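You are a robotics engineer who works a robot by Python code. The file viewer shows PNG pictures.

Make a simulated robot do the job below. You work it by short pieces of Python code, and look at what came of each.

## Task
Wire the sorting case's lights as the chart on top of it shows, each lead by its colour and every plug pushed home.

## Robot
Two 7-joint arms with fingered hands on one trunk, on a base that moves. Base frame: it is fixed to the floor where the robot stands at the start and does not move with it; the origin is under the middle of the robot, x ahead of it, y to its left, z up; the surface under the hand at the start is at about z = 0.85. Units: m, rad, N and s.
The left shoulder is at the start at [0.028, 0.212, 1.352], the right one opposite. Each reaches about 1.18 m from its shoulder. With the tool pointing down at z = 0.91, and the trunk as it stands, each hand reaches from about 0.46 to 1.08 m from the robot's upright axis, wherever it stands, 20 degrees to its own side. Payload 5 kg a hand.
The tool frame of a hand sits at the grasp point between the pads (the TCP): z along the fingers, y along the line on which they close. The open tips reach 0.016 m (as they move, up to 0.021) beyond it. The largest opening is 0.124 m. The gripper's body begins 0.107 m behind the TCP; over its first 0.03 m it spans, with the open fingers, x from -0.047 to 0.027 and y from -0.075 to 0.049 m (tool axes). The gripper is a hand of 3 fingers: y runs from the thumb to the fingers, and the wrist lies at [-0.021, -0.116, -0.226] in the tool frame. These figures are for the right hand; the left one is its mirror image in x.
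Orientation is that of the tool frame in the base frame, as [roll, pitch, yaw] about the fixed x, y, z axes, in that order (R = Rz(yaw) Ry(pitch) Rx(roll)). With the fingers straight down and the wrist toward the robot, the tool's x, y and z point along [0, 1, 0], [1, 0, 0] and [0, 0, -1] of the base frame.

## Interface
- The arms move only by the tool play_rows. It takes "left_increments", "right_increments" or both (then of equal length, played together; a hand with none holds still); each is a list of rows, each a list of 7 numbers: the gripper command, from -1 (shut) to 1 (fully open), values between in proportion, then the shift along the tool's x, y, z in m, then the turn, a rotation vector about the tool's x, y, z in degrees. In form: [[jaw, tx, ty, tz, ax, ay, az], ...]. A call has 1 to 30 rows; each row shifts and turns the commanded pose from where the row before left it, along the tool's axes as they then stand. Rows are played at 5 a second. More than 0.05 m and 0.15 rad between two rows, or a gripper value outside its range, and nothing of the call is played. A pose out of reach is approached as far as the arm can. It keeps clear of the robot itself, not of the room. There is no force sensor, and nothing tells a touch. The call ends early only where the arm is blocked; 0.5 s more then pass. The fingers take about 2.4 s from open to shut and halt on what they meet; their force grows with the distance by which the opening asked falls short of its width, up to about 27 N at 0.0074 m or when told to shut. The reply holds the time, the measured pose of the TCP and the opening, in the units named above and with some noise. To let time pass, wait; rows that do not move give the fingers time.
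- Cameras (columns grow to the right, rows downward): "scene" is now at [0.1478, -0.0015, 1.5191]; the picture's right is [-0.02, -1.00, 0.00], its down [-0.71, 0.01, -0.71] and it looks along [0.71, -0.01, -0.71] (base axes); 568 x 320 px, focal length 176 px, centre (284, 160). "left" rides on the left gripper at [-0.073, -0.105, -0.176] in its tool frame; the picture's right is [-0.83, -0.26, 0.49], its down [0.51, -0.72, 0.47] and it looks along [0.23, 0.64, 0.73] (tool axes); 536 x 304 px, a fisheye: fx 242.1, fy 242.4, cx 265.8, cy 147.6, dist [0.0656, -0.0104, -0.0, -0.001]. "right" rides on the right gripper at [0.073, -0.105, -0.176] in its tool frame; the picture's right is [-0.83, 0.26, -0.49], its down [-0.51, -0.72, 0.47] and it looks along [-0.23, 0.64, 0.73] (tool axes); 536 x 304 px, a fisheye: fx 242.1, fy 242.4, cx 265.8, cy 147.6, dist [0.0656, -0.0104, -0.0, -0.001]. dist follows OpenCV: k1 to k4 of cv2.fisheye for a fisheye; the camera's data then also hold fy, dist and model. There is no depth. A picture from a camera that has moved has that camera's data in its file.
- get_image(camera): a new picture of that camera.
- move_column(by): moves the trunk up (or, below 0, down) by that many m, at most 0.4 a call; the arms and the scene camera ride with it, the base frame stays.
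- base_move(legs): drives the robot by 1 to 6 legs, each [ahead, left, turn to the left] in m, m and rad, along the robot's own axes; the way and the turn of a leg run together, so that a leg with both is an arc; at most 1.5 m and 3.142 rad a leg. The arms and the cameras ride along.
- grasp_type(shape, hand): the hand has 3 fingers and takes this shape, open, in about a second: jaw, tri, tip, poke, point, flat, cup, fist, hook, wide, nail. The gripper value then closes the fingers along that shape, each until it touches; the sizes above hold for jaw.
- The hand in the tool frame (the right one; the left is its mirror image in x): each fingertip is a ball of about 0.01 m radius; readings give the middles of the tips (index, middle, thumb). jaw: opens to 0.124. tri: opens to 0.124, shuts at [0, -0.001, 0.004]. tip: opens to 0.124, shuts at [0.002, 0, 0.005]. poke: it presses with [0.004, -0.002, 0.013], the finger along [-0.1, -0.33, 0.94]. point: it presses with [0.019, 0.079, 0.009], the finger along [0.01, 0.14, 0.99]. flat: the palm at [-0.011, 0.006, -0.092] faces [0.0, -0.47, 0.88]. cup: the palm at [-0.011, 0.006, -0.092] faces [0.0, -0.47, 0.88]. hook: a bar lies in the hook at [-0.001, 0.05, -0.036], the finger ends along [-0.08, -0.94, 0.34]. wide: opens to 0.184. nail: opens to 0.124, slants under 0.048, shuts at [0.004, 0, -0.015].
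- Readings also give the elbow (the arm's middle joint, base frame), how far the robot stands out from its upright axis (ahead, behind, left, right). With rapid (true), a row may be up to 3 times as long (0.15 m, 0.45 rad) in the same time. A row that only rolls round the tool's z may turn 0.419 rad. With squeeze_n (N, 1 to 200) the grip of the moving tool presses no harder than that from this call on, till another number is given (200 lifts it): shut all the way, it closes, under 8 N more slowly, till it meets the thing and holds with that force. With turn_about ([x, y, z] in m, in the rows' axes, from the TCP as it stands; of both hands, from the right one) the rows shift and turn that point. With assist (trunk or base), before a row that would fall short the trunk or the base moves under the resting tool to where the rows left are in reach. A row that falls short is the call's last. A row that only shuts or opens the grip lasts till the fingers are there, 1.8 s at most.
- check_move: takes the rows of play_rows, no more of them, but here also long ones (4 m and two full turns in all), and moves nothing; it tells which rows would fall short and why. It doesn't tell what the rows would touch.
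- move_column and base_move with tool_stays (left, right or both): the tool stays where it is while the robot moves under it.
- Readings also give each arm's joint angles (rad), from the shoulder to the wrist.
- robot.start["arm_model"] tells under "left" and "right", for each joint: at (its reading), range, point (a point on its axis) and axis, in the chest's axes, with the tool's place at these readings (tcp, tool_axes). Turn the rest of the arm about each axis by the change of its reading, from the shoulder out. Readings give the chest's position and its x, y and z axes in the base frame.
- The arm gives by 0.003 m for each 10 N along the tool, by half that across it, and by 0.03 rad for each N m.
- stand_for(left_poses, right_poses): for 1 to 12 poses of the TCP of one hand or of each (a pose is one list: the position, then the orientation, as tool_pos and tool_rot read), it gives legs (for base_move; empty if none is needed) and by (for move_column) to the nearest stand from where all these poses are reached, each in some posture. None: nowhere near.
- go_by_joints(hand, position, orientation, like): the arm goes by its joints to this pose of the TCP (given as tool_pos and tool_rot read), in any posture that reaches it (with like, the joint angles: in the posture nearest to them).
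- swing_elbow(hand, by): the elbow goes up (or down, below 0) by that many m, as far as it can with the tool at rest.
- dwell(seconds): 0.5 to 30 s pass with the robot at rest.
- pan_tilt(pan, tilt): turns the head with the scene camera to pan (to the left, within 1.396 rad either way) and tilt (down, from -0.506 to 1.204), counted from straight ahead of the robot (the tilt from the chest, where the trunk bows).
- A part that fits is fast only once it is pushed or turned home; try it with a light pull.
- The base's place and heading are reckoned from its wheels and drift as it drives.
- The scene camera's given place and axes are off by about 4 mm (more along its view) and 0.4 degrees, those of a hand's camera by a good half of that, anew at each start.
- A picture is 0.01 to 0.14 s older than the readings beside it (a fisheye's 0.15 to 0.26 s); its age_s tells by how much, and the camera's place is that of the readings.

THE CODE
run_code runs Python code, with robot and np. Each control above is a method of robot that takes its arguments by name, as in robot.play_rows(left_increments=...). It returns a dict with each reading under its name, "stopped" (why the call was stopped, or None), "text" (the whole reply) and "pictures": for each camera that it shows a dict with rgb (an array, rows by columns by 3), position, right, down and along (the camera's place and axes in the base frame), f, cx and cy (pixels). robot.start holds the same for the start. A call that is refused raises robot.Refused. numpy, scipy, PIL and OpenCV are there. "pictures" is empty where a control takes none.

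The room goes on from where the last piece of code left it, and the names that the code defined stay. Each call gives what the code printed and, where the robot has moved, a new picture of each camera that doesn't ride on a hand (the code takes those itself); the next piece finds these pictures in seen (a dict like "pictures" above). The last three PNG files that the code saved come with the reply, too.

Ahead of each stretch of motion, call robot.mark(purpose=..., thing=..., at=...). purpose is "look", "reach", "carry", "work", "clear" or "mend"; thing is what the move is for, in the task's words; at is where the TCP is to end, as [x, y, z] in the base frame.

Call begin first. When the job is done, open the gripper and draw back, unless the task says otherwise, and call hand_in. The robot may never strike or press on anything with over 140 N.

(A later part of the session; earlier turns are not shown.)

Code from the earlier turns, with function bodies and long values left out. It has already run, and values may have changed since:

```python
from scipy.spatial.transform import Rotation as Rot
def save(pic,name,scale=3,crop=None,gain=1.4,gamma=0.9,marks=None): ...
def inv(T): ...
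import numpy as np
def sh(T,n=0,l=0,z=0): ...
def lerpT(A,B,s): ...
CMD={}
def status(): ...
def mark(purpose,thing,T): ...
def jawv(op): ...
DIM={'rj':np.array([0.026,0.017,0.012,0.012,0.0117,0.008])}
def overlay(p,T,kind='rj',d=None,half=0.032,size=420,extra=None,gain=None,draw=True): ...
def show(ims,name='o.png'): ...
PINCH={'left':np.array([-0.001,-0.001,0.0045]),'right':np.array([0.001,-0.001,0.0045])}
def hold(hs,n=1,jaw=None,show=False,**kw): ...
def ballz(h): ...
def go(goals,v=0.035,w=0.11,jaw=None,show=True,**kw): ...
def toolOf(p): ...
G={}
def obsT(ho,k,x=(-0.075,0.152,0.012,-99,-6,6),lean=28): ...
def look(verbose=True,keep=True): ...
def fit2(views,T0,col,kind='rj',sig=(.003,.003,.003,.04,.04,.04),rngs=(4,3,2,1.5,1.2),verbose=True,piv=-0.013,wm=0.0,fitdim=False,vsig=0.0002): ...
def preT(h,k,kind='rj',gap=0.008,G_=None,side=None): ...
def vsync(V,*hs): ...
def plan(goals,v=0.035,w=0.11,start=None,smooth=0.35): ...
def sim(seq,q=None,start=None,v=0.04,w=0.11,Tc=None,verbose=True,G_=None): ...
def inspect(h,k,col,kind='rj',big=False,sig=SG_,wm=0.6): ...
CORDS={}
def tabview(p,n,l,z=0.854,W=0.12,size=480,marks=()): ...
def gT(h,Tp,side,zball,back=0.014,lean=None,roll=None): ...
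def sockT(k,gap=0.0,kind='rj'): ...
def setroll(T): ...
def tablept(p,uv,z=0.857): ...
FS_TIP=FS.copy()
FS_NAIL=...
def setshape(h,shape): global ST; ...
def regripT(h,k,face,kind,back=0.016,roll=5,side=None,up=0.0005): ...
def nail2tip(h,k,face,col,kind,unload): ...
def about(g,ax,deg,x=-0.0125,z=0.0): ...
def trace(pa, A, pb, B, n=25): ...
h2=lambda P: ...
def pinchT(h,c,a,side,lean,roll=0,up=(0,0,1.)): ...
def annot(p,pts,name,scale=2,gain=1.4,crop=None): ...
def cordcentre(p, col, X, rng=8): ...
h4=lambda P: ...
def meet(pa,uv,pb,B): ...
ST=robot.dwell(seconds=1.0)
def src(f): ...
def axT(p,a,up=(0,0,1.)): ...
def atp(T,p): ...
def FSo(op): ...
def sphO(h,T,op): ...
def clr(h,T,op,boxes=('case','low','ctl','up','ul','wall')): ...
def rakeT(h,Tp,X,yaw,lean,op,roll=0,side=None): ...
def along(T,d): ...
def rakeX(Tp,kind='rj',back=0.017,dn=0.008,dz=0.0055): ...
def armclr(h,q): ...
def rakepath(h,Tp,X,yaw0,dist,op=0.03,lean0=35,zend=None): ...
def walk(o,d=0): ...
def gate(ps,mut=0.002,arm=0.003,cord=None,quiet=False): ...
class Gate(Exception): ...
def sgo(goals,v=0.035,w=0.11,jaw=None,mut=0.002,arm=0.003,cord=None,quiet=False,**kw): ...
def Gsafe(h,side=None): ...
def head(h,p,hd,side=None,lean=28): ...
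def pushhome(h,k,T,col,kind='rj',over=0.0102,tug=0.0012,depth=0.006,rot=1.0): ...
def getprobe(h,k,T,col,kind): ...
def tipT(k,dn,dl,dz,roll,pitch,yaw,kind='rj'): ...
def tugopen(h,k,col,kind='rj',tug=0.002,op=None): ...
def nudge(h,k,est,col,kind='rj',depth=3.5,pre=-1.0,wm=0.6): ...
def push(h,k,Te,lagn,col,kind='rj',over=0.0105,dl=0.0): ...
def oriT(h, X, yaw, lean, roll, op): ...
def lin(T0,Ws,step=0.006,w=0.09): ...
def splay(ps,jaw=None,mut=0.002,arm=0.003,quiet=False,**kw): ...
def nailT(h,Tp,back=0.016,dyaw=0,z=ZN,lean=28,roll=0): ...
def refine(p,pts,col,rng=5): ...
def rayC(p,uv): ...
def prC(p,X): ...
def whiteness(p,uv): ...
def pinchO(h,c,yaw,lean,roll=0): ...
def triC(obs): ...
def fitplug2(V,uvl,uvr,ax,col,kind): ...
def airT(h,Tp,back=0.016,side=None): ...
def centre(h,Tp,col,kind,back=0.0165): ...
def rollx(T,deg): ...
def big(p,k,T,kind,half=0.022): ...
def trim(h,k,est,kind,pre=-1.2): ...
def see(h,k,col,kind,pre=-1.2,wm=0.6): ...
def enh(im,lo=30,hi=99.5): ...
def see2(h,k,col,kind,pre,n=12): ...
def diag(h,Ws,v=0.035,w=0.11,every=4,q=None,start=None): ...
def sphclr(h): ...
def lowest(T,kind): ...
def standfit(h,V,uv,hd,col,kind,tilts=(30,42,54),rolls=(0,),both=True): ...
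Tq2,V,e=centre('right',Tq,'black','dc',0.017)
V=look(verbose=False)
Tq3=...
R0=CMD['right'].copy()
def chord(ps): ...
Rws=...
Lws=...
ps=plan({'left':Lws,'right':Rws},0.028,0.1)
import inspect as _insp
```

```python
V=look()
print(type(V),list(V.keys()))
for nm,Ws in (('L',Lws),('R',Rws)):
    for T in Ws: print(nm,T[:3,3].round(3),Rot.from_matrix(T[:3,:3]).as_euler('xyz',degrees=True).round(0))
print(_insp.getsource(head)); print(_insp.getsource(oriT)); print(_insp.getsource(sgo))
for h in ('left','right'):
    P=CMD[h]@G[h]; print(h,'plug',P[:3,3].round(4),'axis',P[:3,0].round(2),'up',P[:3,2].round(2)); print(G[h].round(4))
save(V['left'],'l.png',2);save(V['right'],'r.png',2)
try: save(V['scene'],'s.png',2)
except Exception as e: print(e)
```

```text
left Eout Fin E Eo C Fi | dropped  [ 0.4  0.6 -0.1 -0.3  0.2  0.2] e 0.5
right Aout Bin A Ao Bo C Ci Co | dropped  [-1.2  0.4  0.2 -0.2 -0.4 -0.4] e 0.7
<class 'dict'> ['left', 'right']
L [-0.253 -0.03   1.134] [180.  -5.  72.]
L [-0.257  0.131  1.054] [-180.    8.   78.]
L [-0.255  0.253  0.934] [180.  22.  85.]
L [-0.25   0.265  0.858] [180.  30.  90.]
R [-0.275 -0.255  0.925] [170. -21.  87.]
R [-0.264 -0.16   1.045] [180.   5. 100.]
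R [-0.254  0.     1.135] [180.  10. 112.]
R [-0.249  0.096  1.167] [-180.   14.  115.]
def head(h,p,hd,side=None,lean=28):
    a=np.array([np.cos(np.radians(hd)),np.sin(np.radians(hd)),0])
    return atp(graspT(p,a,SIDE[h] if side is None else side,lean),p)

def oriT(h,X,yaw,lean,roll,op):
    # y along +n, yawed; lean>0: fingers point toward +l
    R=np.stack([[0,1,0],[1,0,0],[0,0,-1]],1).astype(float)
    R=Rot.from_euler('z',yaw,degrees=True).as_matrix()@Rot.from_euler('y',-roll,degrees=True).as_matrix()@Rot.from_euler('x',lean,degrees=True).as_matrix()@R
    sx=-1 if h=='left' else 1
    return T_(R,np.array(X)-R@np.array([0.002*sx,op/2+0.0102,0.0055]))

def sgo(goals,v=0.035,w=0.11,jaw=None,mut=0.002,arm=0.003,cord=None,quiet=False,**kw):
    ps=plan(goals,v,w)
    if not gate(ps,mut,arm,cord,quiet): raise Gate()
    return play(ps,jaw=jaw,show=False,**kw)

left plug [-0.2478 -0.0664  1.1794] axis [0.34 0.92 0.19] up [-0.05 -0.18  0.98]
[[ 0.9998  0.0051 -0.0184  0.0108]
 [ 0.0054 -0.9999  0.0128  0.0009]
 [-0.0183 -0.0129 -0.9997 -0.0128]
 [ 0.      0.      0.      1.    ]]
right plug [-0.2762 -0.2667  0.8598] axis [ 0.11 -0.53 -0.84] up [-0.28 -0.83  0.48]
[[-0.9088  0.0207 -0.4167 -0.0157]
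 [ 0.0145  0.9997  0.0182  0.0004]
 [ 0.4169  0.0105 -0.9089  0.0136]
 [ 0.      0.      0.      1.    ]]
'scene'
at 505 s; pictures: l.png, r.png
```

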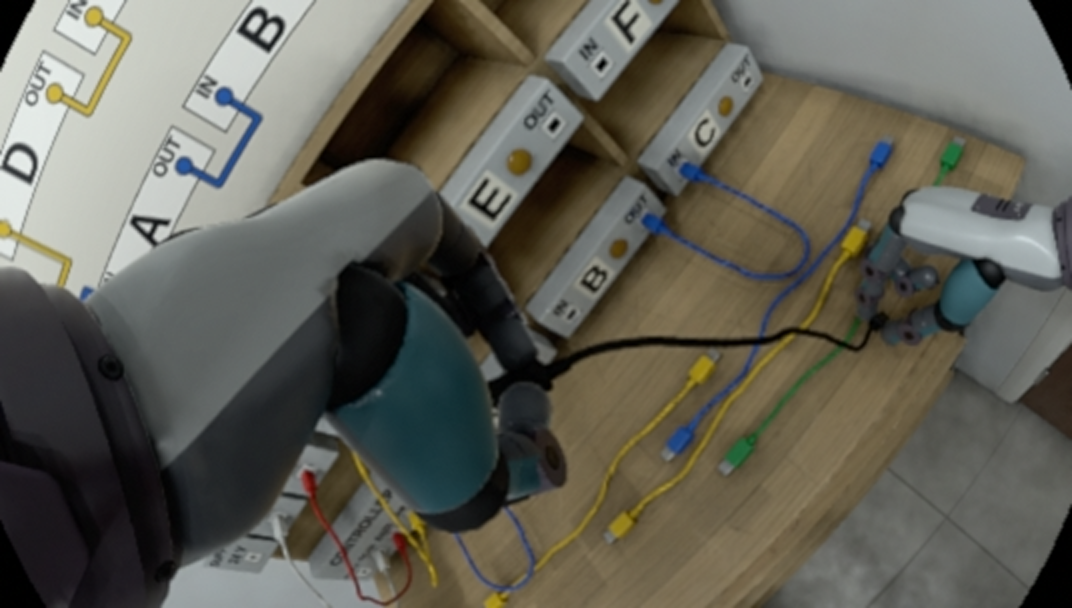

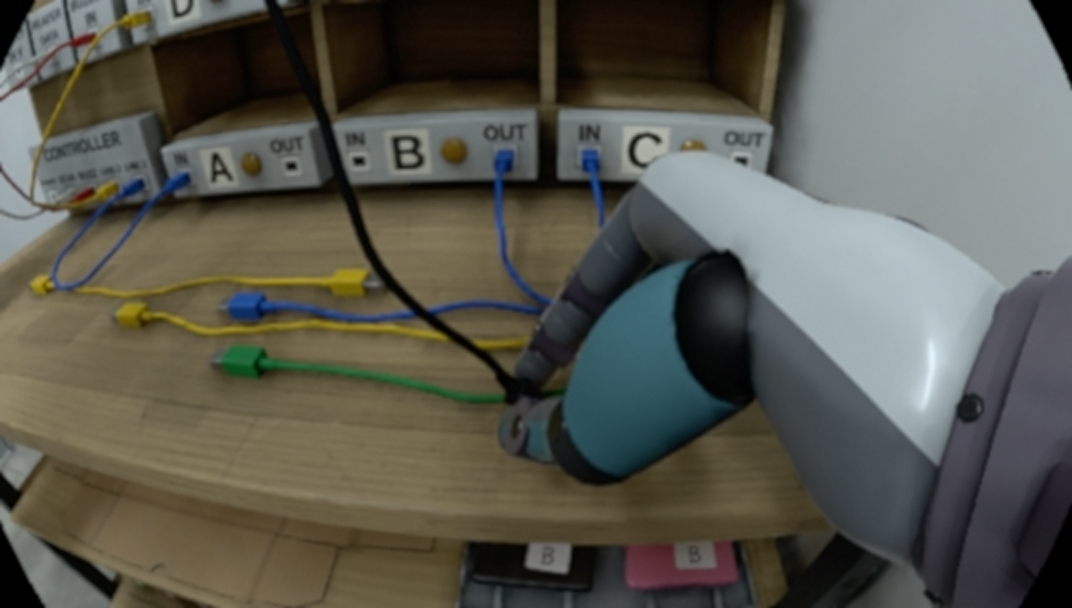

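```python
q=diag('right',Rws,v=0.028,w=0.1,every=2)
print()
for yaws,ns in (((20,35,40),(-0.26,-0.245,-0.24)),((15,35,45),(-0.25,-0.23,-0.23)),((10,25,35),(-0.25,-0.22,-0.22))):
    R2=[Rws[0],pinchO('right',(ns[0],-0.16,1.041),yaws[0],-5),pinchO('right',(ns[1],0.0,1.131),yaws[1],-10),pinchO('right',(ns[2],0.095,1.162),yaws[2],-14)]
    ps=plan({'left':Lws,'right':R2},0.028,0.1);print(yaws,ns);gate(ps);print(chord(ps).max(),chord(ps)[-1])
P=Lws[-1]@G['left'];print(P[:3,3],P[:3,0],lowest(P,'dc'))
```

```text
0 [-0.28 -0.26  0.88] [ 0.04  0.54  0.21  1.94  1.09 -0.86  0.12] j4 0.57 arm 0.046 elb [-0.89 -0.31  0.95]
2 [-0.28 -0.26  0.89] [ 0.05  0.55  0.2   1.96  1.05 -0.88  0.16] j4 0.55 arm 0.049 elb [-0.89 -0.32  0.95]
4 [-0.28 -0.26  0.9 ] [ 0.09  0.59  0.17  2.01  0.95 -0.97  0.23] j4 0.50 arm 0.057 elb [-0.87 -0.34  0.96]
6 [-0.27 -0.25  0.94] [ 0.18  0.65  0.09  2.09  0.82 -1.13  0.31] j4 0.42 arm 0.064 elb [-0.84 -0.36  0.97]
8 [-0.27 -0.21  0.98] [ 0.32  0.71 -0.03  2.17  0.74 -1.31  0.35] j4 0.35 arm 0.042 elb [-0.79 -0.38  0.99]
10 [-0.27 -0.18  1.02] [ 0.5   0.73 -0.19  2.22  0.69 -1.5   0.36] j4 0.29 arm 0.032 elb [-0.73 -0.39  1.01]
12 [-0.26 -0.15  1.05] [ 0.67  0.7  -0.33  2.25  0.65 -1.66  0.35] j4 0.26 arm 0.039 elb [-0.67 -0.39  1.03]
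14 [-0.26 -0.1   1.08] [ 0.77  0.64 -0.41  2.27  0.64 -1.74  0.36] j4 0.24 arm 0.060 elb [-0.63 -0.37  1.03]
16 [-0.26 -0.06  1.1 ] [ 0.86  0.57 -0.49  2.28  0.63 -1.82  0.37] j6 0.19 arm 0.085 elb [-0.58 -0.34  1.04]
18 [-0.25 -0.01  1.13] [ 0.95  0.49 -0.56  2.27  0.62 -1.89  0.37] j6 0.12 arm 0.115 elb [-0.54 -0.31  1.05]
20 [-0.25  0.03  1.15] [ 1.03  0.4  -0.64  2.25  0.58 -1.95  0.39] j6 0.06 arm 0.151 elb [-0.5  -0.27  1.06]
22 [-0.25  0.07  1.16] [ 1.09  0.33 -0.71  2.23  0.54 -1.99  0.41] j6 0.02 arm 0.183 elb [-0.48 -0.24  1.07]
24 [-0.25  0.09  1.17] [ 1.12  0.29 -0.74  2.21  0.53 -2.01  0.42] j6 0.00 arm 0.190 elb [-0.46 -0.23  1.08]
25 [-0.25  0.1   1.17] [ 1.12  0.29 -0.74  2.21  0.53 -2.01  0.42] j6 0.00 arm 0.190 elb [-0.46 -0.22  1.08]

(20, 35, 40) (-0.26, -0.245, -0.24)
rows 27 {'left': [0.111, 0.028, 0.211, 0.0], 'right': [0.02, 0.037, 0.155, 0.0]} mut 0.163 cord {'left': 0.054, 'right': 0.076} OK
0.378 0.355
(15, 35, 45) (-0.25, -0.23, -0.23)
rows 27 {'left': [0.111, 0.028, 0.211, 0.0], 'right': [0.028, 0.037, 0.202, 0.0]} mut 0.154 cord {'left': 0.054, 'right': 0.076} OK
0.378 0.355
(10, 25, 35) (-0.25, -0.22, -0.22)
rows 27 {'left': [0.111, 0.028, 0.211, 0.0], 'right': [0.035, 0.037, 0.131, 0.0]} mut 0.146 cord {'left': 0.054, 'right': 0.076} OK
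0.378 0.357
[-0.24884293  0.2810745   0.86396637] [ 0.00535152  0.87502071 -0.4840559 ] 0.8574248620315393
at 505 s; pictures: none, as the robot has not moved
```

```python
R2=[Rws[0],pinchO('right',(-0.25,-0.16,1.041),10,-5),pinchO('right',(-0.225,0.0,1.133),25,-10),pinchO('right',(-0.222,0.088,1.168),33,-14)]
L2=Lws[:-1]+[sh(Lws[-1],z=-0.004)]
ps=plan({'left':L2,'right':R2},0.028,0.1);print(chord(ps))
mark('carry','the black lead',L2[-1])
r=sgo({'left':L2,'right':R2},v=0.028,w=0.1)
status()
V=look();vsync(V)
save(V['left'],'l.png',2);save(V['right'],'r.png',2)
```

```text
[0.378 0.377 0.373 0.366 0.358 0.349 0.338 0.327 0.319 0.314 0.312 0.314 0.318 0.318 0.313 0.311 0.312 0.316 0.323 0.332 0.34  0.344 0.351 0.358 0.364 0.368 0.37 ]
rows 27 {'left': [0.107, 0.024, 0.211, 0.0], 'right': [0.035, 0.037, 0.106, 0.0]} mut 0.146 cord {'left': 0.054, 'right': 0.076} OK
t 510.7
 left at [-0.249   0.2675  0.852 ] off [ 0.7  2.2 -2.2] mm [-0.4  0.1 -0.1] deg open 0.0089 clr 0.105/0.023 q [ 1.01  1.17 -1.42  2.11  0.28 -0.64  1.76] tips [[-5.0, 13.7, -14.7], [-4.7, -14.6, -17.2]]
 right at [-0.2192  0.0887  1.173 ] off [2.  0.1 0.4] mm [-0.3  0.4  0.2] deg open 0.0069 clr 0.144/0.212 q [ 1.23  0.42 -0.82  2.15  0.72 -1.8   0.4 ] tips [[4.2, 12.1, 5.0], [1.5, -14.4, 2.5]]
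left POWER Aout A Ao Ai tSCAN | dropped  [ 1.4  0.1 -1.2  0.2  0.8 -0.3] e 0.5
right SUP Eout E ctl3 tBZin | dropped  [-0.5  0.8  0.6 -0.2 -0.3 -1.1] e 0.9
sync left [-0.4  0.9 -0.7] [-0.38  0.06 -0.09]; sync right [ 0.  -1.7 -1. ] [-0.26  0.3   0.25];
at 515 s; pictures: scene, l.png, r.png
```

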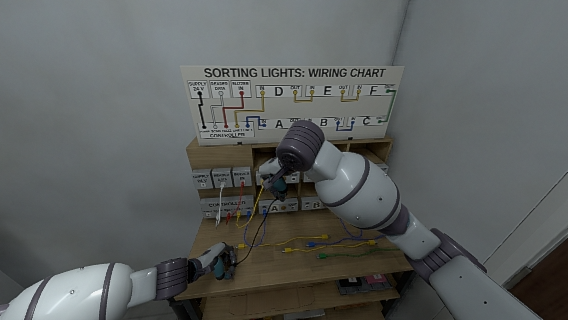

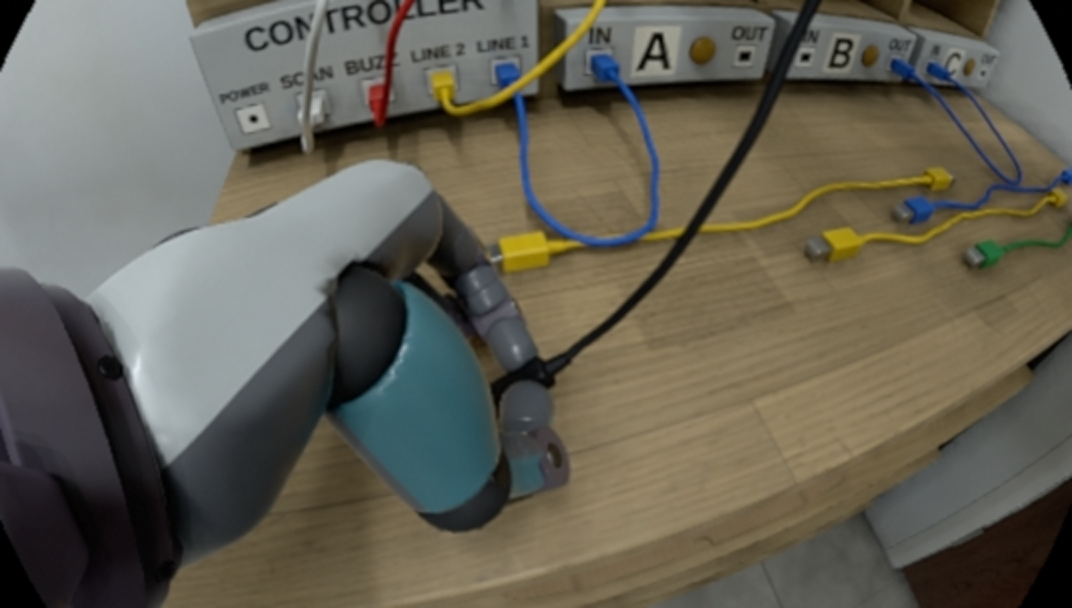

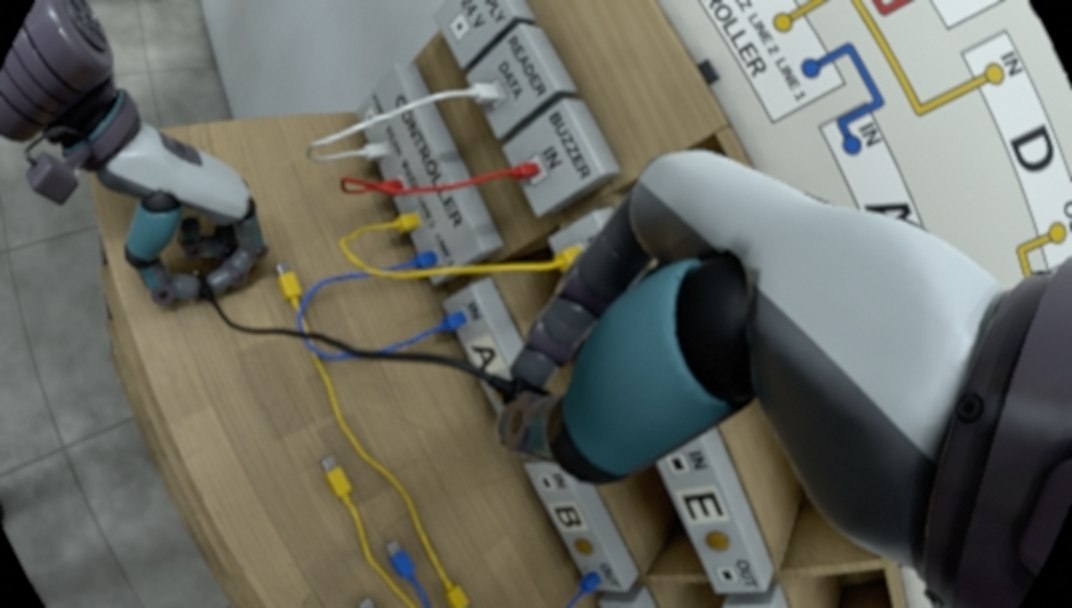

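```python
P=toolOf(V['left'])@G['left'];print(P[:3,3],P[:3,0],lowest(P,'dc'))
T=fit2([V['left'],V['right']],P,'black','dc',sig=(0.002,0.002,0.002,0.08,0.06,0.06),rngs=(3,2,1.5,1.2))
print(T[:3,3],T[:3,0],lowest(T,'dc'),PINCH)
show([overlay(V['left'],T,'dc'),overlay(V['right'],T,'dc')])
print(ST['left_fingertips'] if 'left_fingertips' in ST else [k for k in ST if 'left' in k])
print(ballz('left') if 'ballz' in globals() else None)
```

```text
[-0.24936976  0.28193112  0.85926275] [ 0.00359557  0.87558593 -0.48304901] 0.8527396788799663
plug [-0.2503  0.2814  0.8593] rpy [ 3.9 30.6 91.9] d [-0.5  0.5  0.2] sd [0.5 0.5 0.8] [3.2 2.  1.5] n [40, 14] mad px 0.12 
[-0.25026477  0.281435    0.85931439] [-0.02863644  0.8606214  -0.50843954] 0.8524636128275909 {'left': array([-0.0038, -0.0003, -0.016 ]), 'right': array([ 0.001 , -0.001 ,  0.0045])}
[[-0.005, 0.0137, -0.0147], [0.0125, -0.0036, -0.071], [-0.0047, -0.0146, -0.0172]]
[0.8673 0.8692]
at 515 s; pictures: o.png
```

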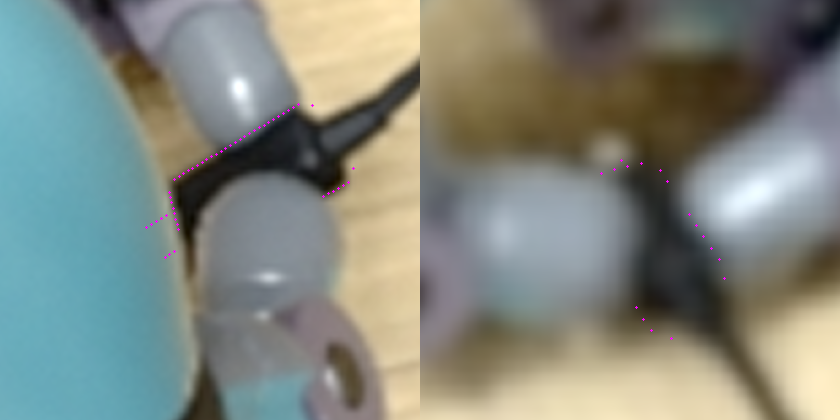

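```python
A=CMD['left'];B=sh(A,z=0.034,l=0.012,n=-0.004)
mark('clear','the black lead',B)
hold(['left'],1,jaw={'left':jawv(0.022)})
print(ballz('left'))
r=splay({'left':lin(CMD['left'],[B],step=0.009)},jaw={'left':jawv(0.034)})
setshape('left','tip');FS=FS_TIP
status();print(PINCH)
V=look();vsync(V)
save(V['left'],'l.png',2);save(V['right'],'r.png',2)
```

```text
[0.8681 0.8682]
rows 6 {'left': [0.106, 0.023, 0.338, 0.0]} mut 0.244 cord {'left': 0.058} OK
t 519.4
 left at [-0.2513  0.2777  0.8874] off [ 2.8 -0.5 -0.1] mm [0.  0.1 0. ] deg open 0.1097 clr 0.138/0.055 q [ 1.04  1.22 -1.4   2.17  0.36 -0.65  1.72] tips [[0.0, 69.0, 2.4], [-1.7, -70.3, 3.6]]
 right at [-0.2193  0.0884  1.1727] off [1.9 1.5 1.1] mm [-0.  -0.1 -0. ] deg open 0.0073 clr 0.144/0.212 q [ 1.23  0.42 -0.82  2.15  0.73 -1.8   0.4 ] tips [[4.2, 12.1, 5.0], [1.3, -13.9, 4.3]]
{'left': array([-0.001 , -0.001 ,  0.0045]), 'right': array([ 0.001 , -0.001 ,  0.0045])}
left POWER Aout Bin Cout A Ao | dropped  [ 0.7  1.1 -1.2 -0.1  0.6 -0. ] e 0.5
right SUP Eout E ctl3 tBZin | dropped  [-0.5  0.4  0.5 -0.  -0.3 -0.4] e 0.8
sync left [ 0.8 -1.3 -0.4] [ 0.03 -0.04  0.  ]; sync right [ 0.1  0.2 -0. ] [ 0.02 -0.01  0.01];
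at 524 s; pictures: scene, l.png, r.png
```

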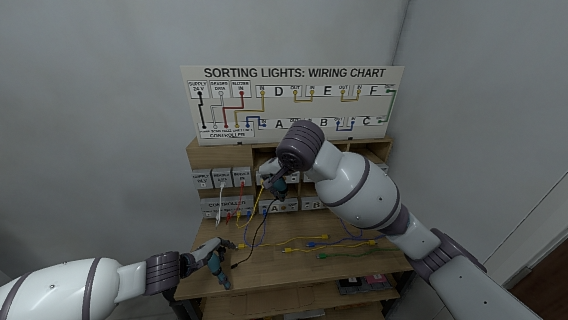

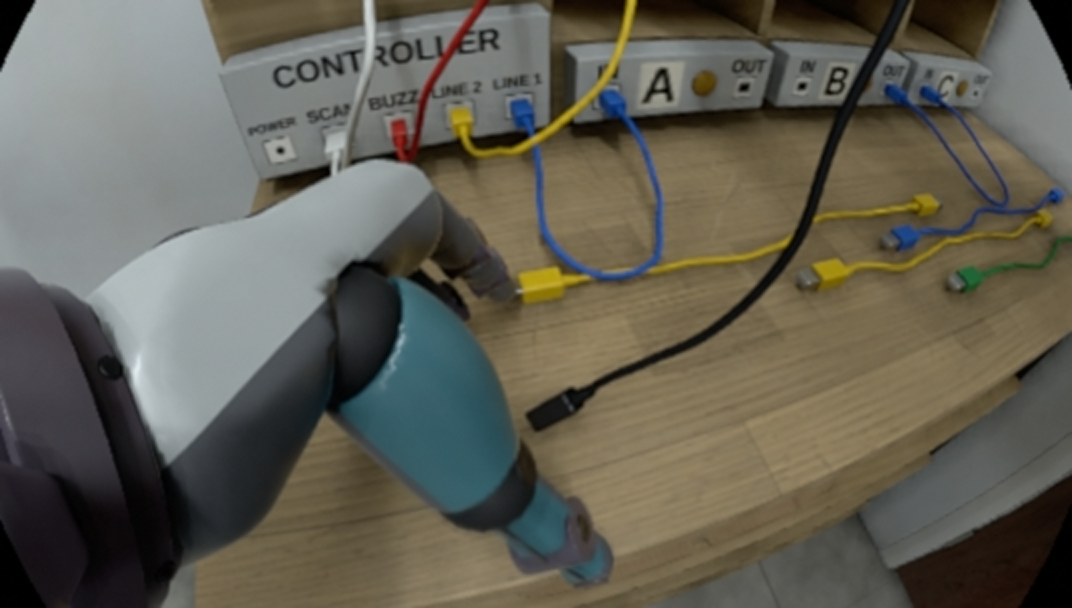

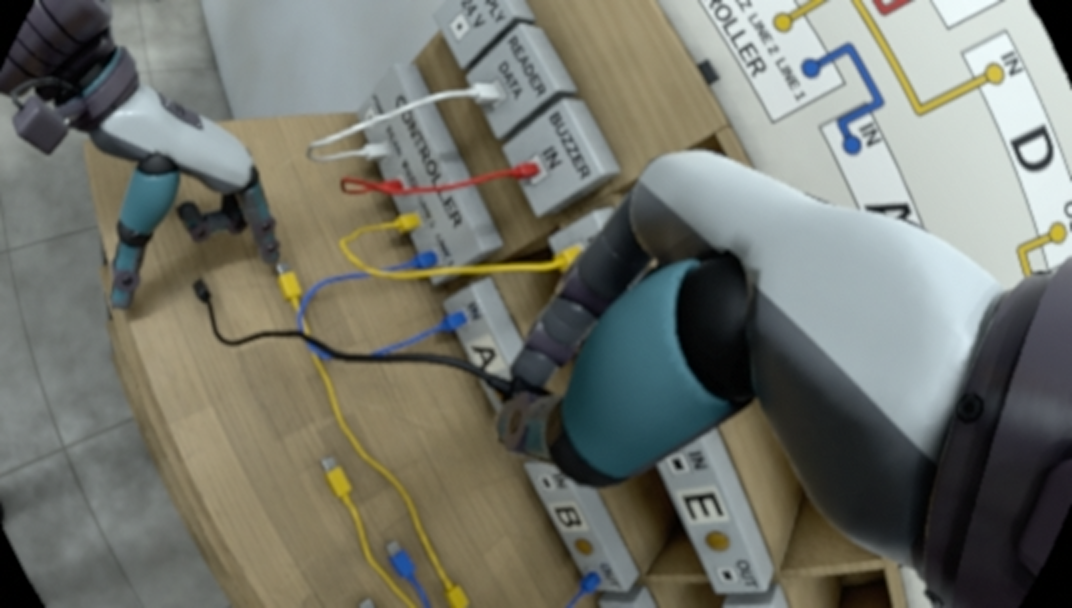

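```python
Ts=standfit('left',V,(556/2,410/2),90,'black','dc',tilts=(12,22,32))
for T in Ts: print(T[:3,3].round(4),T[:3,0].round(2),T[:3,2].round(2),lowest(T,'dc'))
T=fitplug2(V,(556,410),(202,292),(0,0.92,-0.38),'black','dc');print(T[:3,3].round(4),T[:3,0].round(2),T[:3,2].round(2),lowest(T,'dc'))
show([overlay(V['left'],t,'dc',size=330) for t in Ts[:1]+Ts[-1:]+[T]]+[overlay(V['right'],T,'dc',size=330)])
```

```text
plug [-0.2515  0.2772  0.8578] rpy [-17.1  17.7  98.4] d [-0.   0.   0.4] sd [0.3 0.2 0.9] [1.  2.9 0.6] n [59, 26] mad px 0.17 
plug [-0.2516  0.2772  0.8578] rpy [-17.   17.9  98.3] d [-0.   0.1  0.4] sd [0.3 0.2 0.9] [1.  2.9 0.6] n [59, 25] mad px 0.16 
plug [-0.2513  0.2762  0.8582] rpy [-21.6  31.4  90.8] d [ 0.2 -0.1 -0.5] sd [0.5 0.2 1. ] [1.  4.3 0.6] n [60, 24] mad px 0.14 
[-0.2514  0.2772  0.8574] [-0.14  0.94 -0.3 ] [-0.33  0.24  0.91] 0.8514
[-0.2514  0.2771  0.8574] [-0.14  0.94 -0.31] [-0.33  0.25  0.91] 0.8514
[-0.2516  0.2763  0.8587] [-0.01  0.85 -0.52] [-0.37  0.48  0.79] 0.8514
plug [-0.2516  0.2772  0.8581] rpy [-17.2  18.8  97.8] d [ 1.2 -2.  -3.6] sd [0.4 0.4 0.9] [1.1 3.1 1.1] n [60, 26] mad px 0.17 
[-0.2516  0.2772  0.8581] [-0.13  0.94 -0.32] [-0.34  0.26  0.9 ] 0.8520744313226677
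at 524 s; pictures: o.png
```

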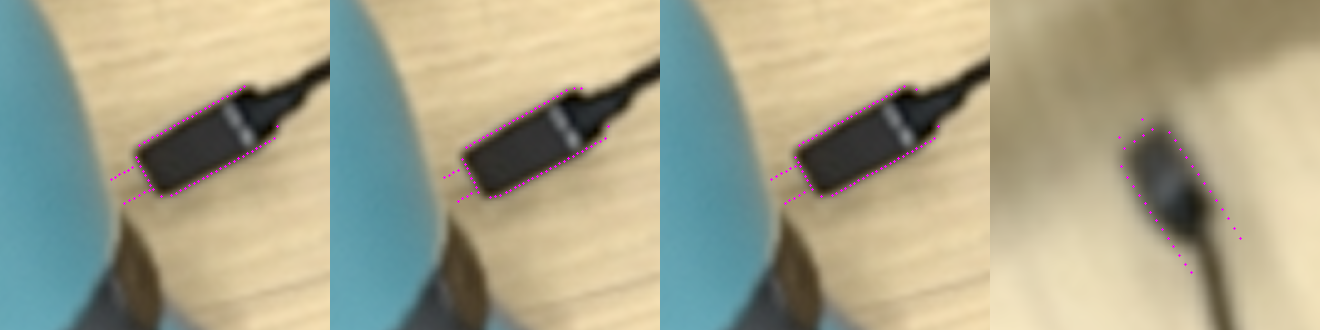

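```python
def mkplug(tip,hd,tl,kind='dc',roll=0):
    ax=np.array([np.cos(np.radians(hd))*np.cos(np.radians(tl)),np.sin(np.radians(hd))*np.cos(np.radians(tl)),-np.sin(np.radians(tl))])
    T=rollx(axT(np.array(tip)-ax*DIM[kind][3],ax),roll);T[2,3]+=0.8514-lowest(T,kind);return T
Tg=mkplug((-0.2525,0.285,0.853),94,36,roll=-8);print(Tg[:3,3],Tg[:3,0],Tg[:3,2])
A=airT('left',Tg,0.017);print(A[:3,3],Rot.from_matrix(A[:3,:3]).as_euler('xyz',degrees=True))
A=sh(A,z=0.004)
mark('reach','the black lead',A)
r=sgo({'left':[A],'right':[sh(CMD['right'],z=0.011)]},v=0.02,w=0.09,jaw={'left':jawv(0.04)})
status();print(ballz('left'))
V=look();vsync(V)
save(V['left'],'l.png',2);save(V['right'],'r.png',2)
```

```text
[-0.25193566  0.27692954  0.8590368 ] [-0.05643417  0.80704627 -0.58778525] [-0.17943688  0.57093886  0.8011437 ]
[-0.25072192  0.26490456  0.87342379] [173.46786748   8.21391971  97.78513498]
rows 8 {'left': [0.14, 0.047, 0.268, 0.0], 'right': [0.143, 0.213, 0.185, 0.0]} mut 0.200 cord {'left': 0.058, 'right': 0.171} OK
t 526.1
 left at [-0.2519  0.2675  0.8757] off [-1.2  2.6 -1.7] mm [ 0.3 -0.3  0.1] deg open 0.0430 clr 0.152/0.047 q [ 1.08  1.03 -1.45  2.24  0.19 -1.29  1.73] tips [[-0.8, 29.2, 4.7], [-0.2, -33.3, 4.0]]
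 right at [-0.2208  0.0874  1.1835] off [0.3 0.2 0.9] mm [ 0.1 -0.  -0.1] deg open 0.0072 clr 0.130/0.212 q [ 1.3   0.45 -0.86  2.14  0.78 -1.78  0.44] tips [[4.2, 12.1, 5.0], [1.3, -13.9, 4.3]]
[0.8744 0.8682]
left cSUP Ai tBUZZ | dropped  [ 0.6 -0.9 -1.3  0.4  0.1  0.2] e 0.6
right SUP Eout E ctl3 tBZin | dropped  [-0.2 -0.1  0.1  0.2 -0.2  0.2] e 0.5
sync left [-1.5  1.2 -0.2] [ 0.29 -0.35  0.12]; sync right [-0.4  0.1  1. ] [-0.01 -0.04 -0.02];
at 526 s; pictures: scene, l.png, r.png
```

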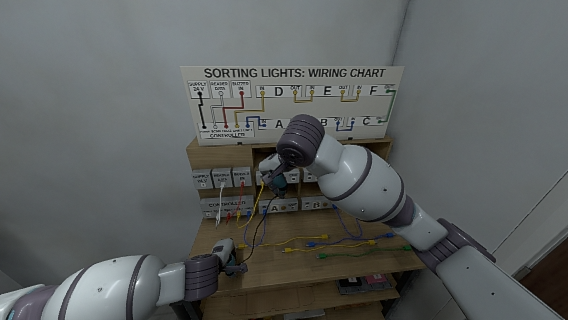

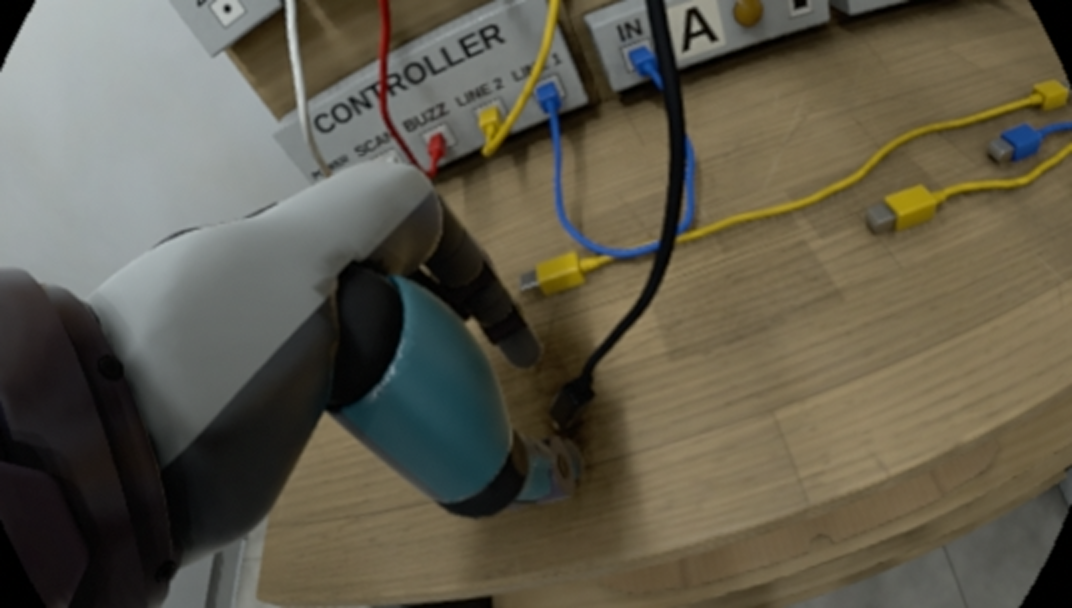

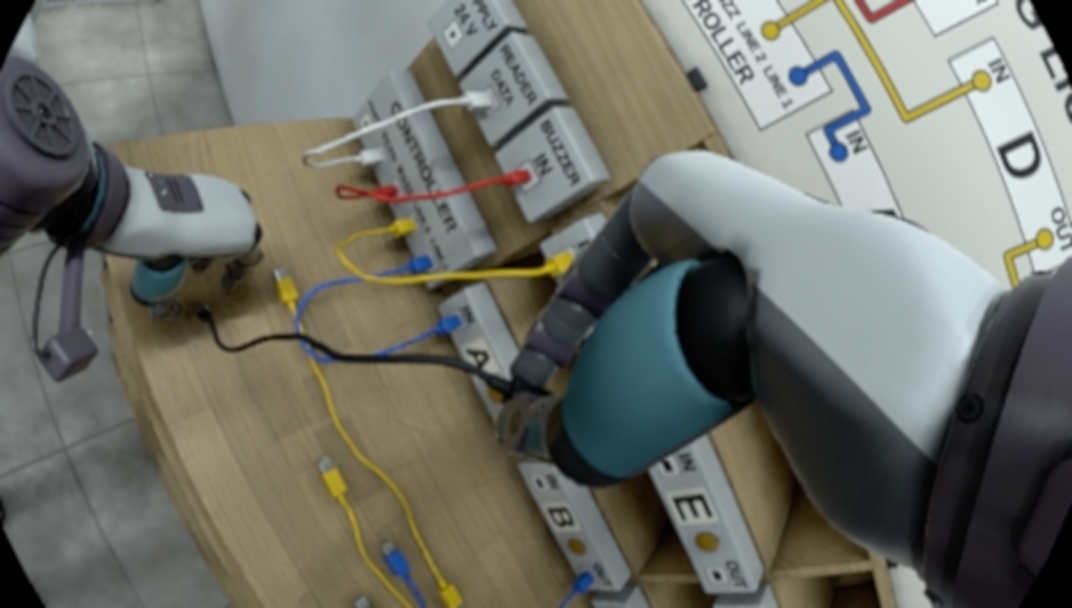

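```python
Ts=standfit('left',V,(571/2,403/2),95,'black','dc',tilts=(28,40,52),rolls=(0,-15))
for T in Ts: print(T[:3,3].round(4),T[:3,0].round(2),T[:3,2].round(2),lowest(T,'dc'))
T=fitplug2(V,(571,403),(204,313),(0,0.77,-0.64),'black','dc');print(T[:3,3].round(4),T[:3,0].round(2),T[:3,2].round(2),lowest(T,'dc'))
show([overlay(V['left'],t,'dc',size=330) for t in Ts[1:2]+Ts[-1:]+[T]]+[overlay(V['right'],T,'dc',size=330)])
```

```text
plug [-0.2565  0.2576  0.8591] rpy [-36.3  56.8  82.5] d [ 1.4 -0.2  0.3] sd [1.  0.3 0.7] [2.7 2.  0.9] n [29, 13] mad px 0.11 
plug [-0.2569  0.2573  0.8595] rpy [-38.   58.   81.3] d [ 1.8 -0.6 -0.9] sd [1.  0.3 0.6] [2.5 1.1 0.9] n [27, 12] mad px 0.11 
plug [-0.2569  0.2573  0.8595] rpy [-37.7  58.   81.5] d [ 1.8 -0.6 -1. ] sd [1.1 0.3 0.6] [2.6 1.1 0.9] n [27, 12] mad px 0.12 
plug [-0.2569  0.2573  0.8596] rpy [-38.   58.   81.4] d [ 1.8 -0.5 -0.9] sd [1.  0.3 0.6] [2.5 1.1 0.9] n [27, 13] mad px 0.12 
plug [-0.2569  0.2573  0.8596] rpy [-37.9  58.   81.4] d [ 1.8 -0.6 -0.9] sd [1.  0.3 0.6] [2.5 1.1 0.9] n [27, 12] mad px 0.11 
plug [-0.2569  0.2573  0.8595] rpy [-37.7  58.   81.5] d [ 1.9 -0.6 -1. ] sd [1.  0.3 0.6] [2.5 1.1 0.9] n [27, 13] mad px 0.12 
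[-0.2579  0.257   0.8612] [ 0.07  0.54 -0.84] [-0.5   0.75  0.44] 0.8514
[-0.258   0.2569  0.8613] [ 0.08  0.52 -0.85] [-0.51  0.75  0.42] 0.8514
[-0.258   0.2569  0.8613] [ 0.08  0.52 -0.85] [-0.51  0.75  0.42] 0.8514
[-0.258   0.2569  0.8613] [ 0.08  0.52 -0.85] [-0.51  0.75  0.42] 0.8514
[-0.258   0.2569  0.8613] [ 0.08  0.52 -0.85] [-0.51  0.75  0.42] 0.8514
[-0.258   0.2568  0.8613] [ 0.08  0.52 -0.85] [-0.51  0.75  0.42] 0.8514
plug [-0.2552  0.2582  0.8573] rpy [-40.9  56.5  80.2] d [-3.9  3.4  4.4] sd [1.  0.7 0.7] [2.6 1.  1.2] n [29, 14] mad px 0.10 
[-0.2552  0.2582  0.8573] [ 0.09  0.54 -0.83] [-0.54  0.73  0.42] 0.847492742069193
at 526 s; pictures: o.png
```

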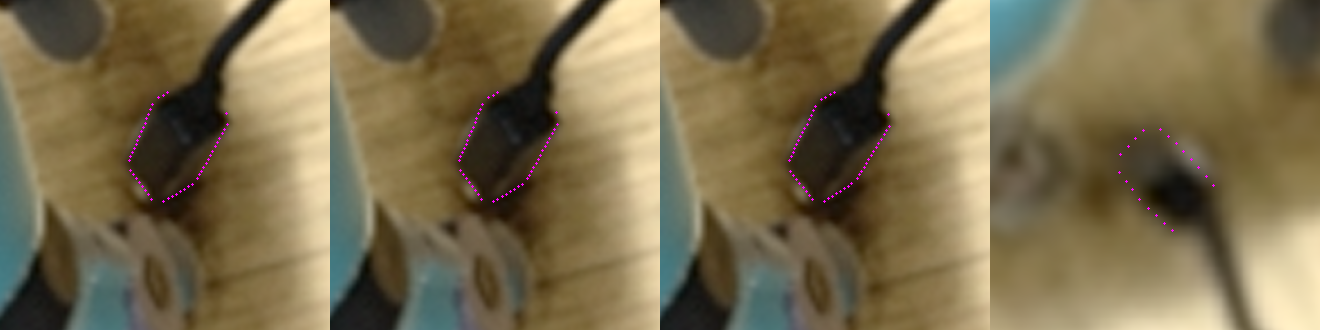

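```python
Tp=Ts[2].copy();Tp[:3,3]+=[0.0006,0.0003,-0.0006]
for ro in (0,8,15):
    A=airT('left',rollx(Tp,ro),0.017);print(ro,A[:3,3].round(4),Rot.from_matrix(A[:3,:3]).as_euler('xyz',degrees=True).round(0),A[:3,1].round(2));gate(plan({'left':[A]},0.012,0.08))
A=airT('left',rollx(Tp,8),0.017)
ps={'left':lin(CMD['left'],[A],step=0.005,w=0.085)}
# finger clearance to plug along the way
for T in ps['left'][::2]+[A]:
    tips=np.array([[-0.001,0.0292,0.0047],[0,-0.031,0.004]])@T[:3,:3].T+T[:3,3]
    loc=(tips-Tp[:3,3])@Tp[:3,:3];print(np.round(loc*1000,1).tolist(),tips[:,2].round(4))
```

```text
0 [-0.2602  0.2513  0.8784] [157.  33. 102.] [0.86 0.4  0.32]
rows 11 {'left': [0.118, 0.031, 0.243, 0.0]} mut 0.203 cord {'left': 0.075} OK
8 [-0.2596  0.2514  0.8785] [162.  32.  97.] [0.92 0.29 0.26]
rows 9 {'left': [0.119, 0.035, 0.249, 0.0]} mut 0.203 cord {'left': 0.075} OK
15 [-0.259   0.2515  0.8785] [166.  31.  94.] [0.96 0.19 0.2 ]
rows 9 {'left': [0.12, 0.039, 0.258, 0.0]} mut 0.203 cord {'left': 0.075} OK
[[-4.1, -39.3, -2.3], [-7.8, 16.8, 19.4]] [0.8759 0.87  ]
[[-8.6, -36.2, -3.2], [-10.3, 21.2, 14.7]] [0.8784 0.8687]
[[-12.9, -33.1, -3.9], [-13.2, 25.5, 9.9]] [0.8807 0.8678]
[[-16.9, -29.9, -4.4], [-16.4, 29.6, 5.1]] [0.8829 0.8671]
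[[-16.9, -29.9, -4.4], [-16.4, 29.6, 5.1]] [0.8829 0.8671]
at 526 s; pictures: none, as the robot has not moved
```

```python
mark('reach','the black lead',A)
r=splay(ps,jaw={'left':jawv(0.03)})
status();print(ballz('left'))
Tp2,V,e=centre('left',Tp,'black','dc',back=0.017);print(lowest(Tp2,'dc'))
save(V['left'],'l.png',2)
```

```text
rows 7 {'left': [0.119, 0.035, 0.249, 0.0]} mut 0.203 cord {'left': 0.075} OK
t 528.1
 left at [-0.2581  0.2509  0.8776] off [ 1.5 -0.5 -0.9] mm [-0.   0.2  0.2] deg open 0.0307 clr 0.119/0.035 q [ 0.85  1.1  -1.4   2.25 -0.33 -1.04  2.22] tips [[-2.2, 23.9, 4.3], [-0.8, -26.1, 3.3]]
 right at [-0.221   0.0873  1.1839] off [0.6 0.1 0.3] mm [-0. -0.  0.] deg open 0.0072 clr 0.128/0.213 q [ 1.29  0.45 -0.86  2.14  0.78 -1.78  0.44] tips [[4.2, 12.1, 5.0], [1.3, -13.9, 4.3]]
[0.8816 0.8684]
sync left [ 0.9 -0.9 -0.1] [0.01 0.22 0.19]; 
plug [-0.2553  0.257   0.8584] rpy [-37.4  56.6  77.4] d [ 2.  -0.4 -2.1] sd [0.6 0.2 0.5] [1.9 1.  0.6] n [44, 20] mad px 0.11 
off pinch (tool mm) [ 1.6 -0.   1.8] plug frame [ 2.3  0.2 -0.8]
0.8486022962752059
at 528 s; pictures: scene, o.png, l.png
```

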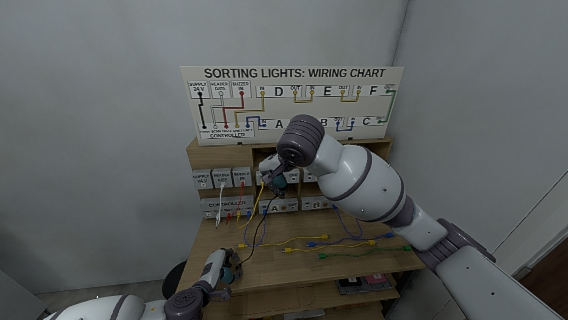

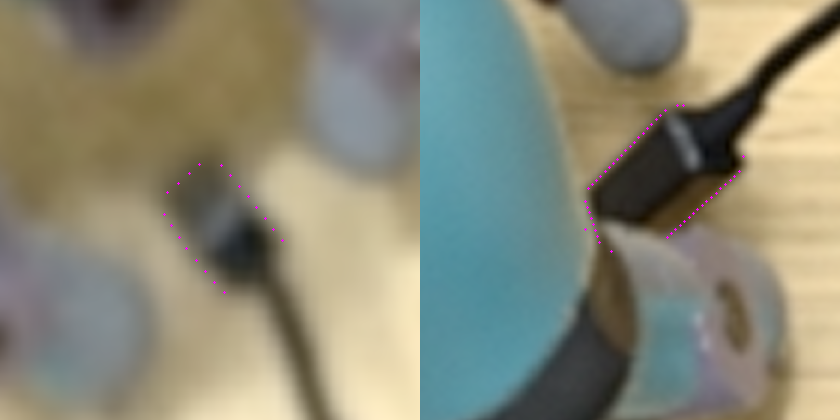

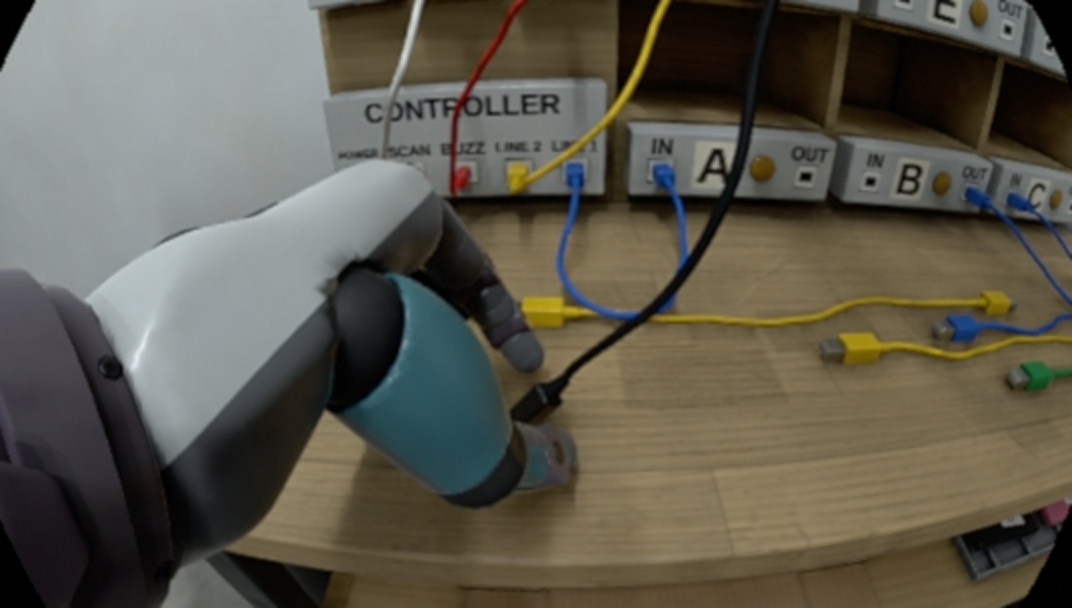

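```python
mark('reach','the black lead',CMD['left'])
hold(['left'],1,jaw={'left':-1},squeeze_n=16)
status()
V=look();vsync(V)
g0=inv(airT('left',np.eye(4),0.017))
T=fit2([V['left'],V['right']],toolOf(V['left'])@g0,'black','dc',sig=(0.002,0.001,0.002,0.08,0.12,0.04),rngs=(4,3,2,1.5,1.2))
g=inv(toolOf(V['left']))@T;print(g.round(4));print('pinch in plug frame',((inv(g)@np.r_[PINCH['left'],1])[:3]*1000).round(1))
show([overlay(V['right'],T,'dc'),overlay(V['left'],T,'dc')])
```

```text
t 530.3
 left at [-0.258   0.2506  0.8774] off [ 0.6  0.1 -0.9] mm [-0.1 -0.   0. ] deg open 0.0102 clr 0.119/0.035 q [ 0.85  1.1  -1.4   2.25 -0.33 -1.04  2.22] tips [[-4.4, 13.9, 4.8], [0.9, -11.3, 2.7]]
 right at [-0.2211  0.0873  1.1839] off [0.5 0.1 0.3] mm [-0. -0.  0.] deg open 0.0067 clr 0.128/0.213 q [ 1.29  0.45 -0.86  2.14  0.78 -1.78  0.44] tips [[4.2, 12.1, 5.0], [1.9, -15.0, 4.1]]
left Bin Eout cAout cAout Ao Ai ctl1 ctl3 tSCAN | dropped  [ 0.5 -0.8 -0.7  0.3  0.3  0. ] e 0.5
right SUP Eout E ctl3 tBZin | dropped  [-0.5  0.1  0.2  0.1 -0.3 -0. ] e 0.5
sync left [0.  0.  0.1] [-0.  0.  0.]; sync right [-0.3  0.  -0.1] [-0.03 -0.01  0.02]; 
plug [-0.2557  0.2595  0.8616] rpy [-24.9  52.6  86.5] d [ 1.  -2.   1.4] sd [0.8 0.6 0.7] [3.6 2.6 1.9] n [19, 4] mad px 0.14 
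[[ 0.9264  0.0004  0.3767  0.0161]
 [-0.0035 -0.9999  0.0095  0.0009]
 [ 0.3766 -0.0101 -0.9263  0.0105]
 [ 0.      0.      0.      1.    ]]
pinch in plug frame [-18.1   2.   -0.9]
at 530 s; pictures: scene, o.png
```

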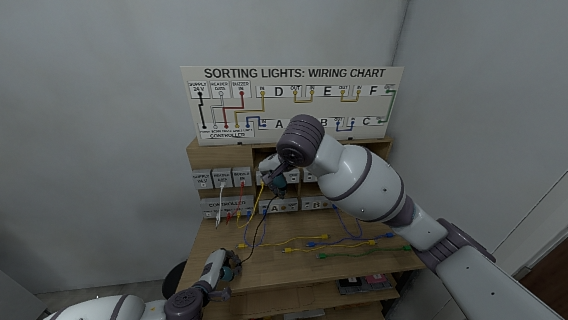

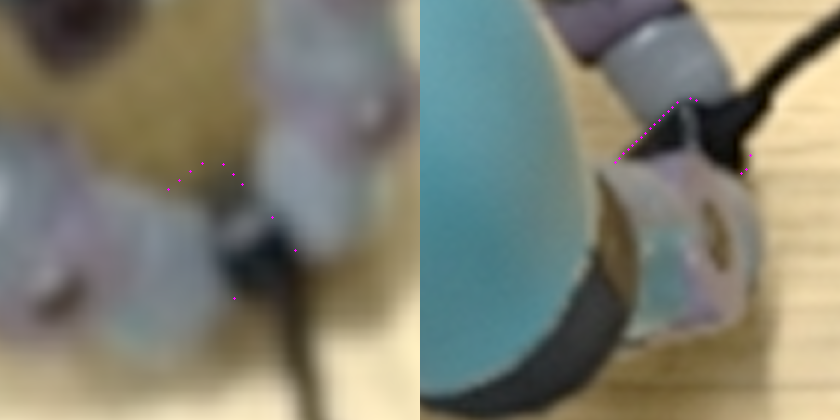

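```python
G['left']=g.copy()
PR=preT('right','SUP','dc',0.010,G_=Gsafe('right'));OL=sh(obsT('left','SUP'),z=-0.014,l=-0.006)
def pp(T):return T[:3,3].round(3),Rot.from_matrix(T[:3,:3]).as_euler('xyz',degrees=True).round(0)
print(pp(PR),pp(OL),pp(CMD['right']),pp(CMD['left']))
for k,c in CORDS.items():
    c=np.array(c) if not isinstance(c,dict) else c
    try: print(k,c.min(0).round(3),c.max(0).round(3))
    except Exception as e: print(k,type(c))
Lw=[sh(CMD['left'],z=0.03,l=0.005),head('left',(-0.25,0.40,0.99),95,lean=0),head('left',(-0.22,0.56,1.07),97,lean=18),head('left',(-0.14,0.575,1.085),99,lean=26),OL]
Rw=[head('right',(-0.225,0.12,1.18),-52,lean=18),head('right',(-0.23,0.23,1.16),-35,lean=24),head('right',(-0.2,0.37,1.125),-15),head('right',(-0.11,0.41,1.1),-3),sh(PR,n=-0.025,z=0.004),PR]
print([pp(T) for T in Rw])
ps=plan({'left':Lw,'right':Rw},0.028,0.1);gate(ps);print(chord(ps))
for i in range(0,len(ps['left']),2):print(i,ps['left'][i][:3,3].round(3),ps['right'][i][:3,3].round(3))
```

```text
(array([-0.04 ,  0.405,  1.081]), array([180.,  28., 180.])) (array([-0.079,  0.551,  1.075]), array([174., -22., 101.])) (array([-0.222,  0.087,  1.183]), array([180.,  14., 123.])) (array([-0.259,  0.251,  0.878]), array([162.,  32.,  97.]))
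y1 [-0.142  0.145  0.897] [-0.005  0.27   1.076]
b2 [-0.185  0.136  0.857] [-0.005  0.229  0.897]
r [-0.144  0.232  0.889] [-0.005  0.322  1.077]
b1 [-0.186 -0.299  0.857] [-0.005 -0.217  0.897]
w [-0.15   0.312  0.894] [-0.005  0.368  1.077]
[(array([-0.225,  0.12 ,  1.18 ]), array([180.,  18., 128.])), (array([-0.23,  0.23,  1.16]), array([-180.,   24.,  145.])), (array([-0.2  ,  0.37 ,  1.125]), array([180.,  28., 165.])), (array([-0.11,  0.41,  1.1 ]), array([-180.,   28.,  177.])), (array([-0.065,  0.405,  1.085]), array([180.,  28., 180.])), (array([-0.04 ,  0.405,  1.081]), array([180.,  28., 180.]))]
rows 29 {'left': [0.119, 0.035, 0.158, 0.0], 'right': [0.082, 0.046, 0.228, 0.0]} mut 0.013 cord {'left': 0.066, 'right': 0.041} OK
[0.367 0.364 0.355 0.341 0.325 0.316 0.306 0.297 0.288 0.28  0.272 0.265 0.256 0.248 0.241 0.235 0.23  0.227 0.222 0.214 0.205 0.198 0.19  0.181 0.173 0.171 0.173 0.175 0.176]
0 [-0.259  0.251  0.878] [-0.222  0.087  1.183]
2 [-0.259  0.252  0.887] [-0.223  0.097  1.182]
4 [-0.258  0.26   0.909] [-0.225  0.122  1.179]
6 [-0.256  0.296  0.931] [-0.226  0.151  1.174]
8 [-0.254  0.338  0.955] [-0.228  0.183  1.169]
10 [-0.251  0.38   0.979] [-0.229  0.215  1.163]
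12 [-0.245  0.425  1.002] [-0.225  0.252  1.155]
14 [-0.237  0.471  1.025] [-0.217  0.292  1.144]
16 [-0.228  0.517  1.049] [-0.208  0.333  1.134]
18 [-0.215  0.559  1.07 ] [-0.195  0.371  1.124]
20 [-0.175  0.568  1.078] [-0.15   0.392  1.111]
22 [-0.133  0.572  1.083] [-0.105  0.409  1.098]
24 [-0.091  0.556  1.077] [-0.073  0.406  1.088]
26 [-0.079  0.551  1.075] [-0.049  0.405  1.083]
28 [-0.079  0.551  1.075] [-0.04   0.405  1.081]
at 530 s; pictures: none, as the robot has not moved
```

```python
mark('carry','the black lead',PR)
r=splay(ps,squeeze_n=16)
status()
T,V=inspect('right','SUP','black','dc',big=True,sig=(0.003,0.002,0.002,0.05,0.1,0.08))
save(V['right'],'r.png',2)
```

```text
rows 29 {'left': [0.119, 0.035, 0.158, 0.0], 'right': [0.082, 0.046, 0.228, 0.0]} mut 0.013 cord {'left': 0.066, 'right': 0.041} OK
t 536.5
 left at [-0.0765  0.5509  1.0751] off [ 2.5 -0.3  0.2] mm [ 0.3  0.2 -0.2] deg open 0.0091 clr 0.162/0.083 q [ 1.44  1.21 -1.28  1.93  0.6  -1.44  0.93] tips [[-2.5, 15.3, 5.5], [-1.8, -12.1, 3.3]]
 right at [-0.039   0.4051  1.0807] off [ 1.2  0.3 -0.8] mm [0.3 0.  0.1] deg open 0.0070 clr 0.080/0.045 q [ 1.47 -0.03 -1.2   1.26  1.08 -1.02 -0.67] tips [[4.2, 12.1, 5.0], [2.3, -14.4, 2.4]]
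left ctl1 tBUZZ | dropped  [ 0.   1.1  0.3 -0.2 -0.1  0.2] e 0.3
right POWER cDATA tSCAN | dropped  [-0.7  1.8  0.  -0.3  0.  -0. ] e 0.7
sync left [ 1.   1.  -0.5] [ 0.29  0.22 -0.17]; sync right [ 1.7 -0.8 -1.3] [0.24 0.06 0.11]; 
plug [-0.0212  0.4049  1.0814] rpy [ -7.2 -16.4   4.7] d [-2.1 -0.2  3. ] sd [0.5 0.2 0.5] [0.9 2.7 0.8] n [42, 10] mad px 0.09 
tip-socket [-11.59   0.61   7.32] in hand [-15.9   1.1   7.1]
at 537 s; pictures: scene, o.png, l.png, r.png
```

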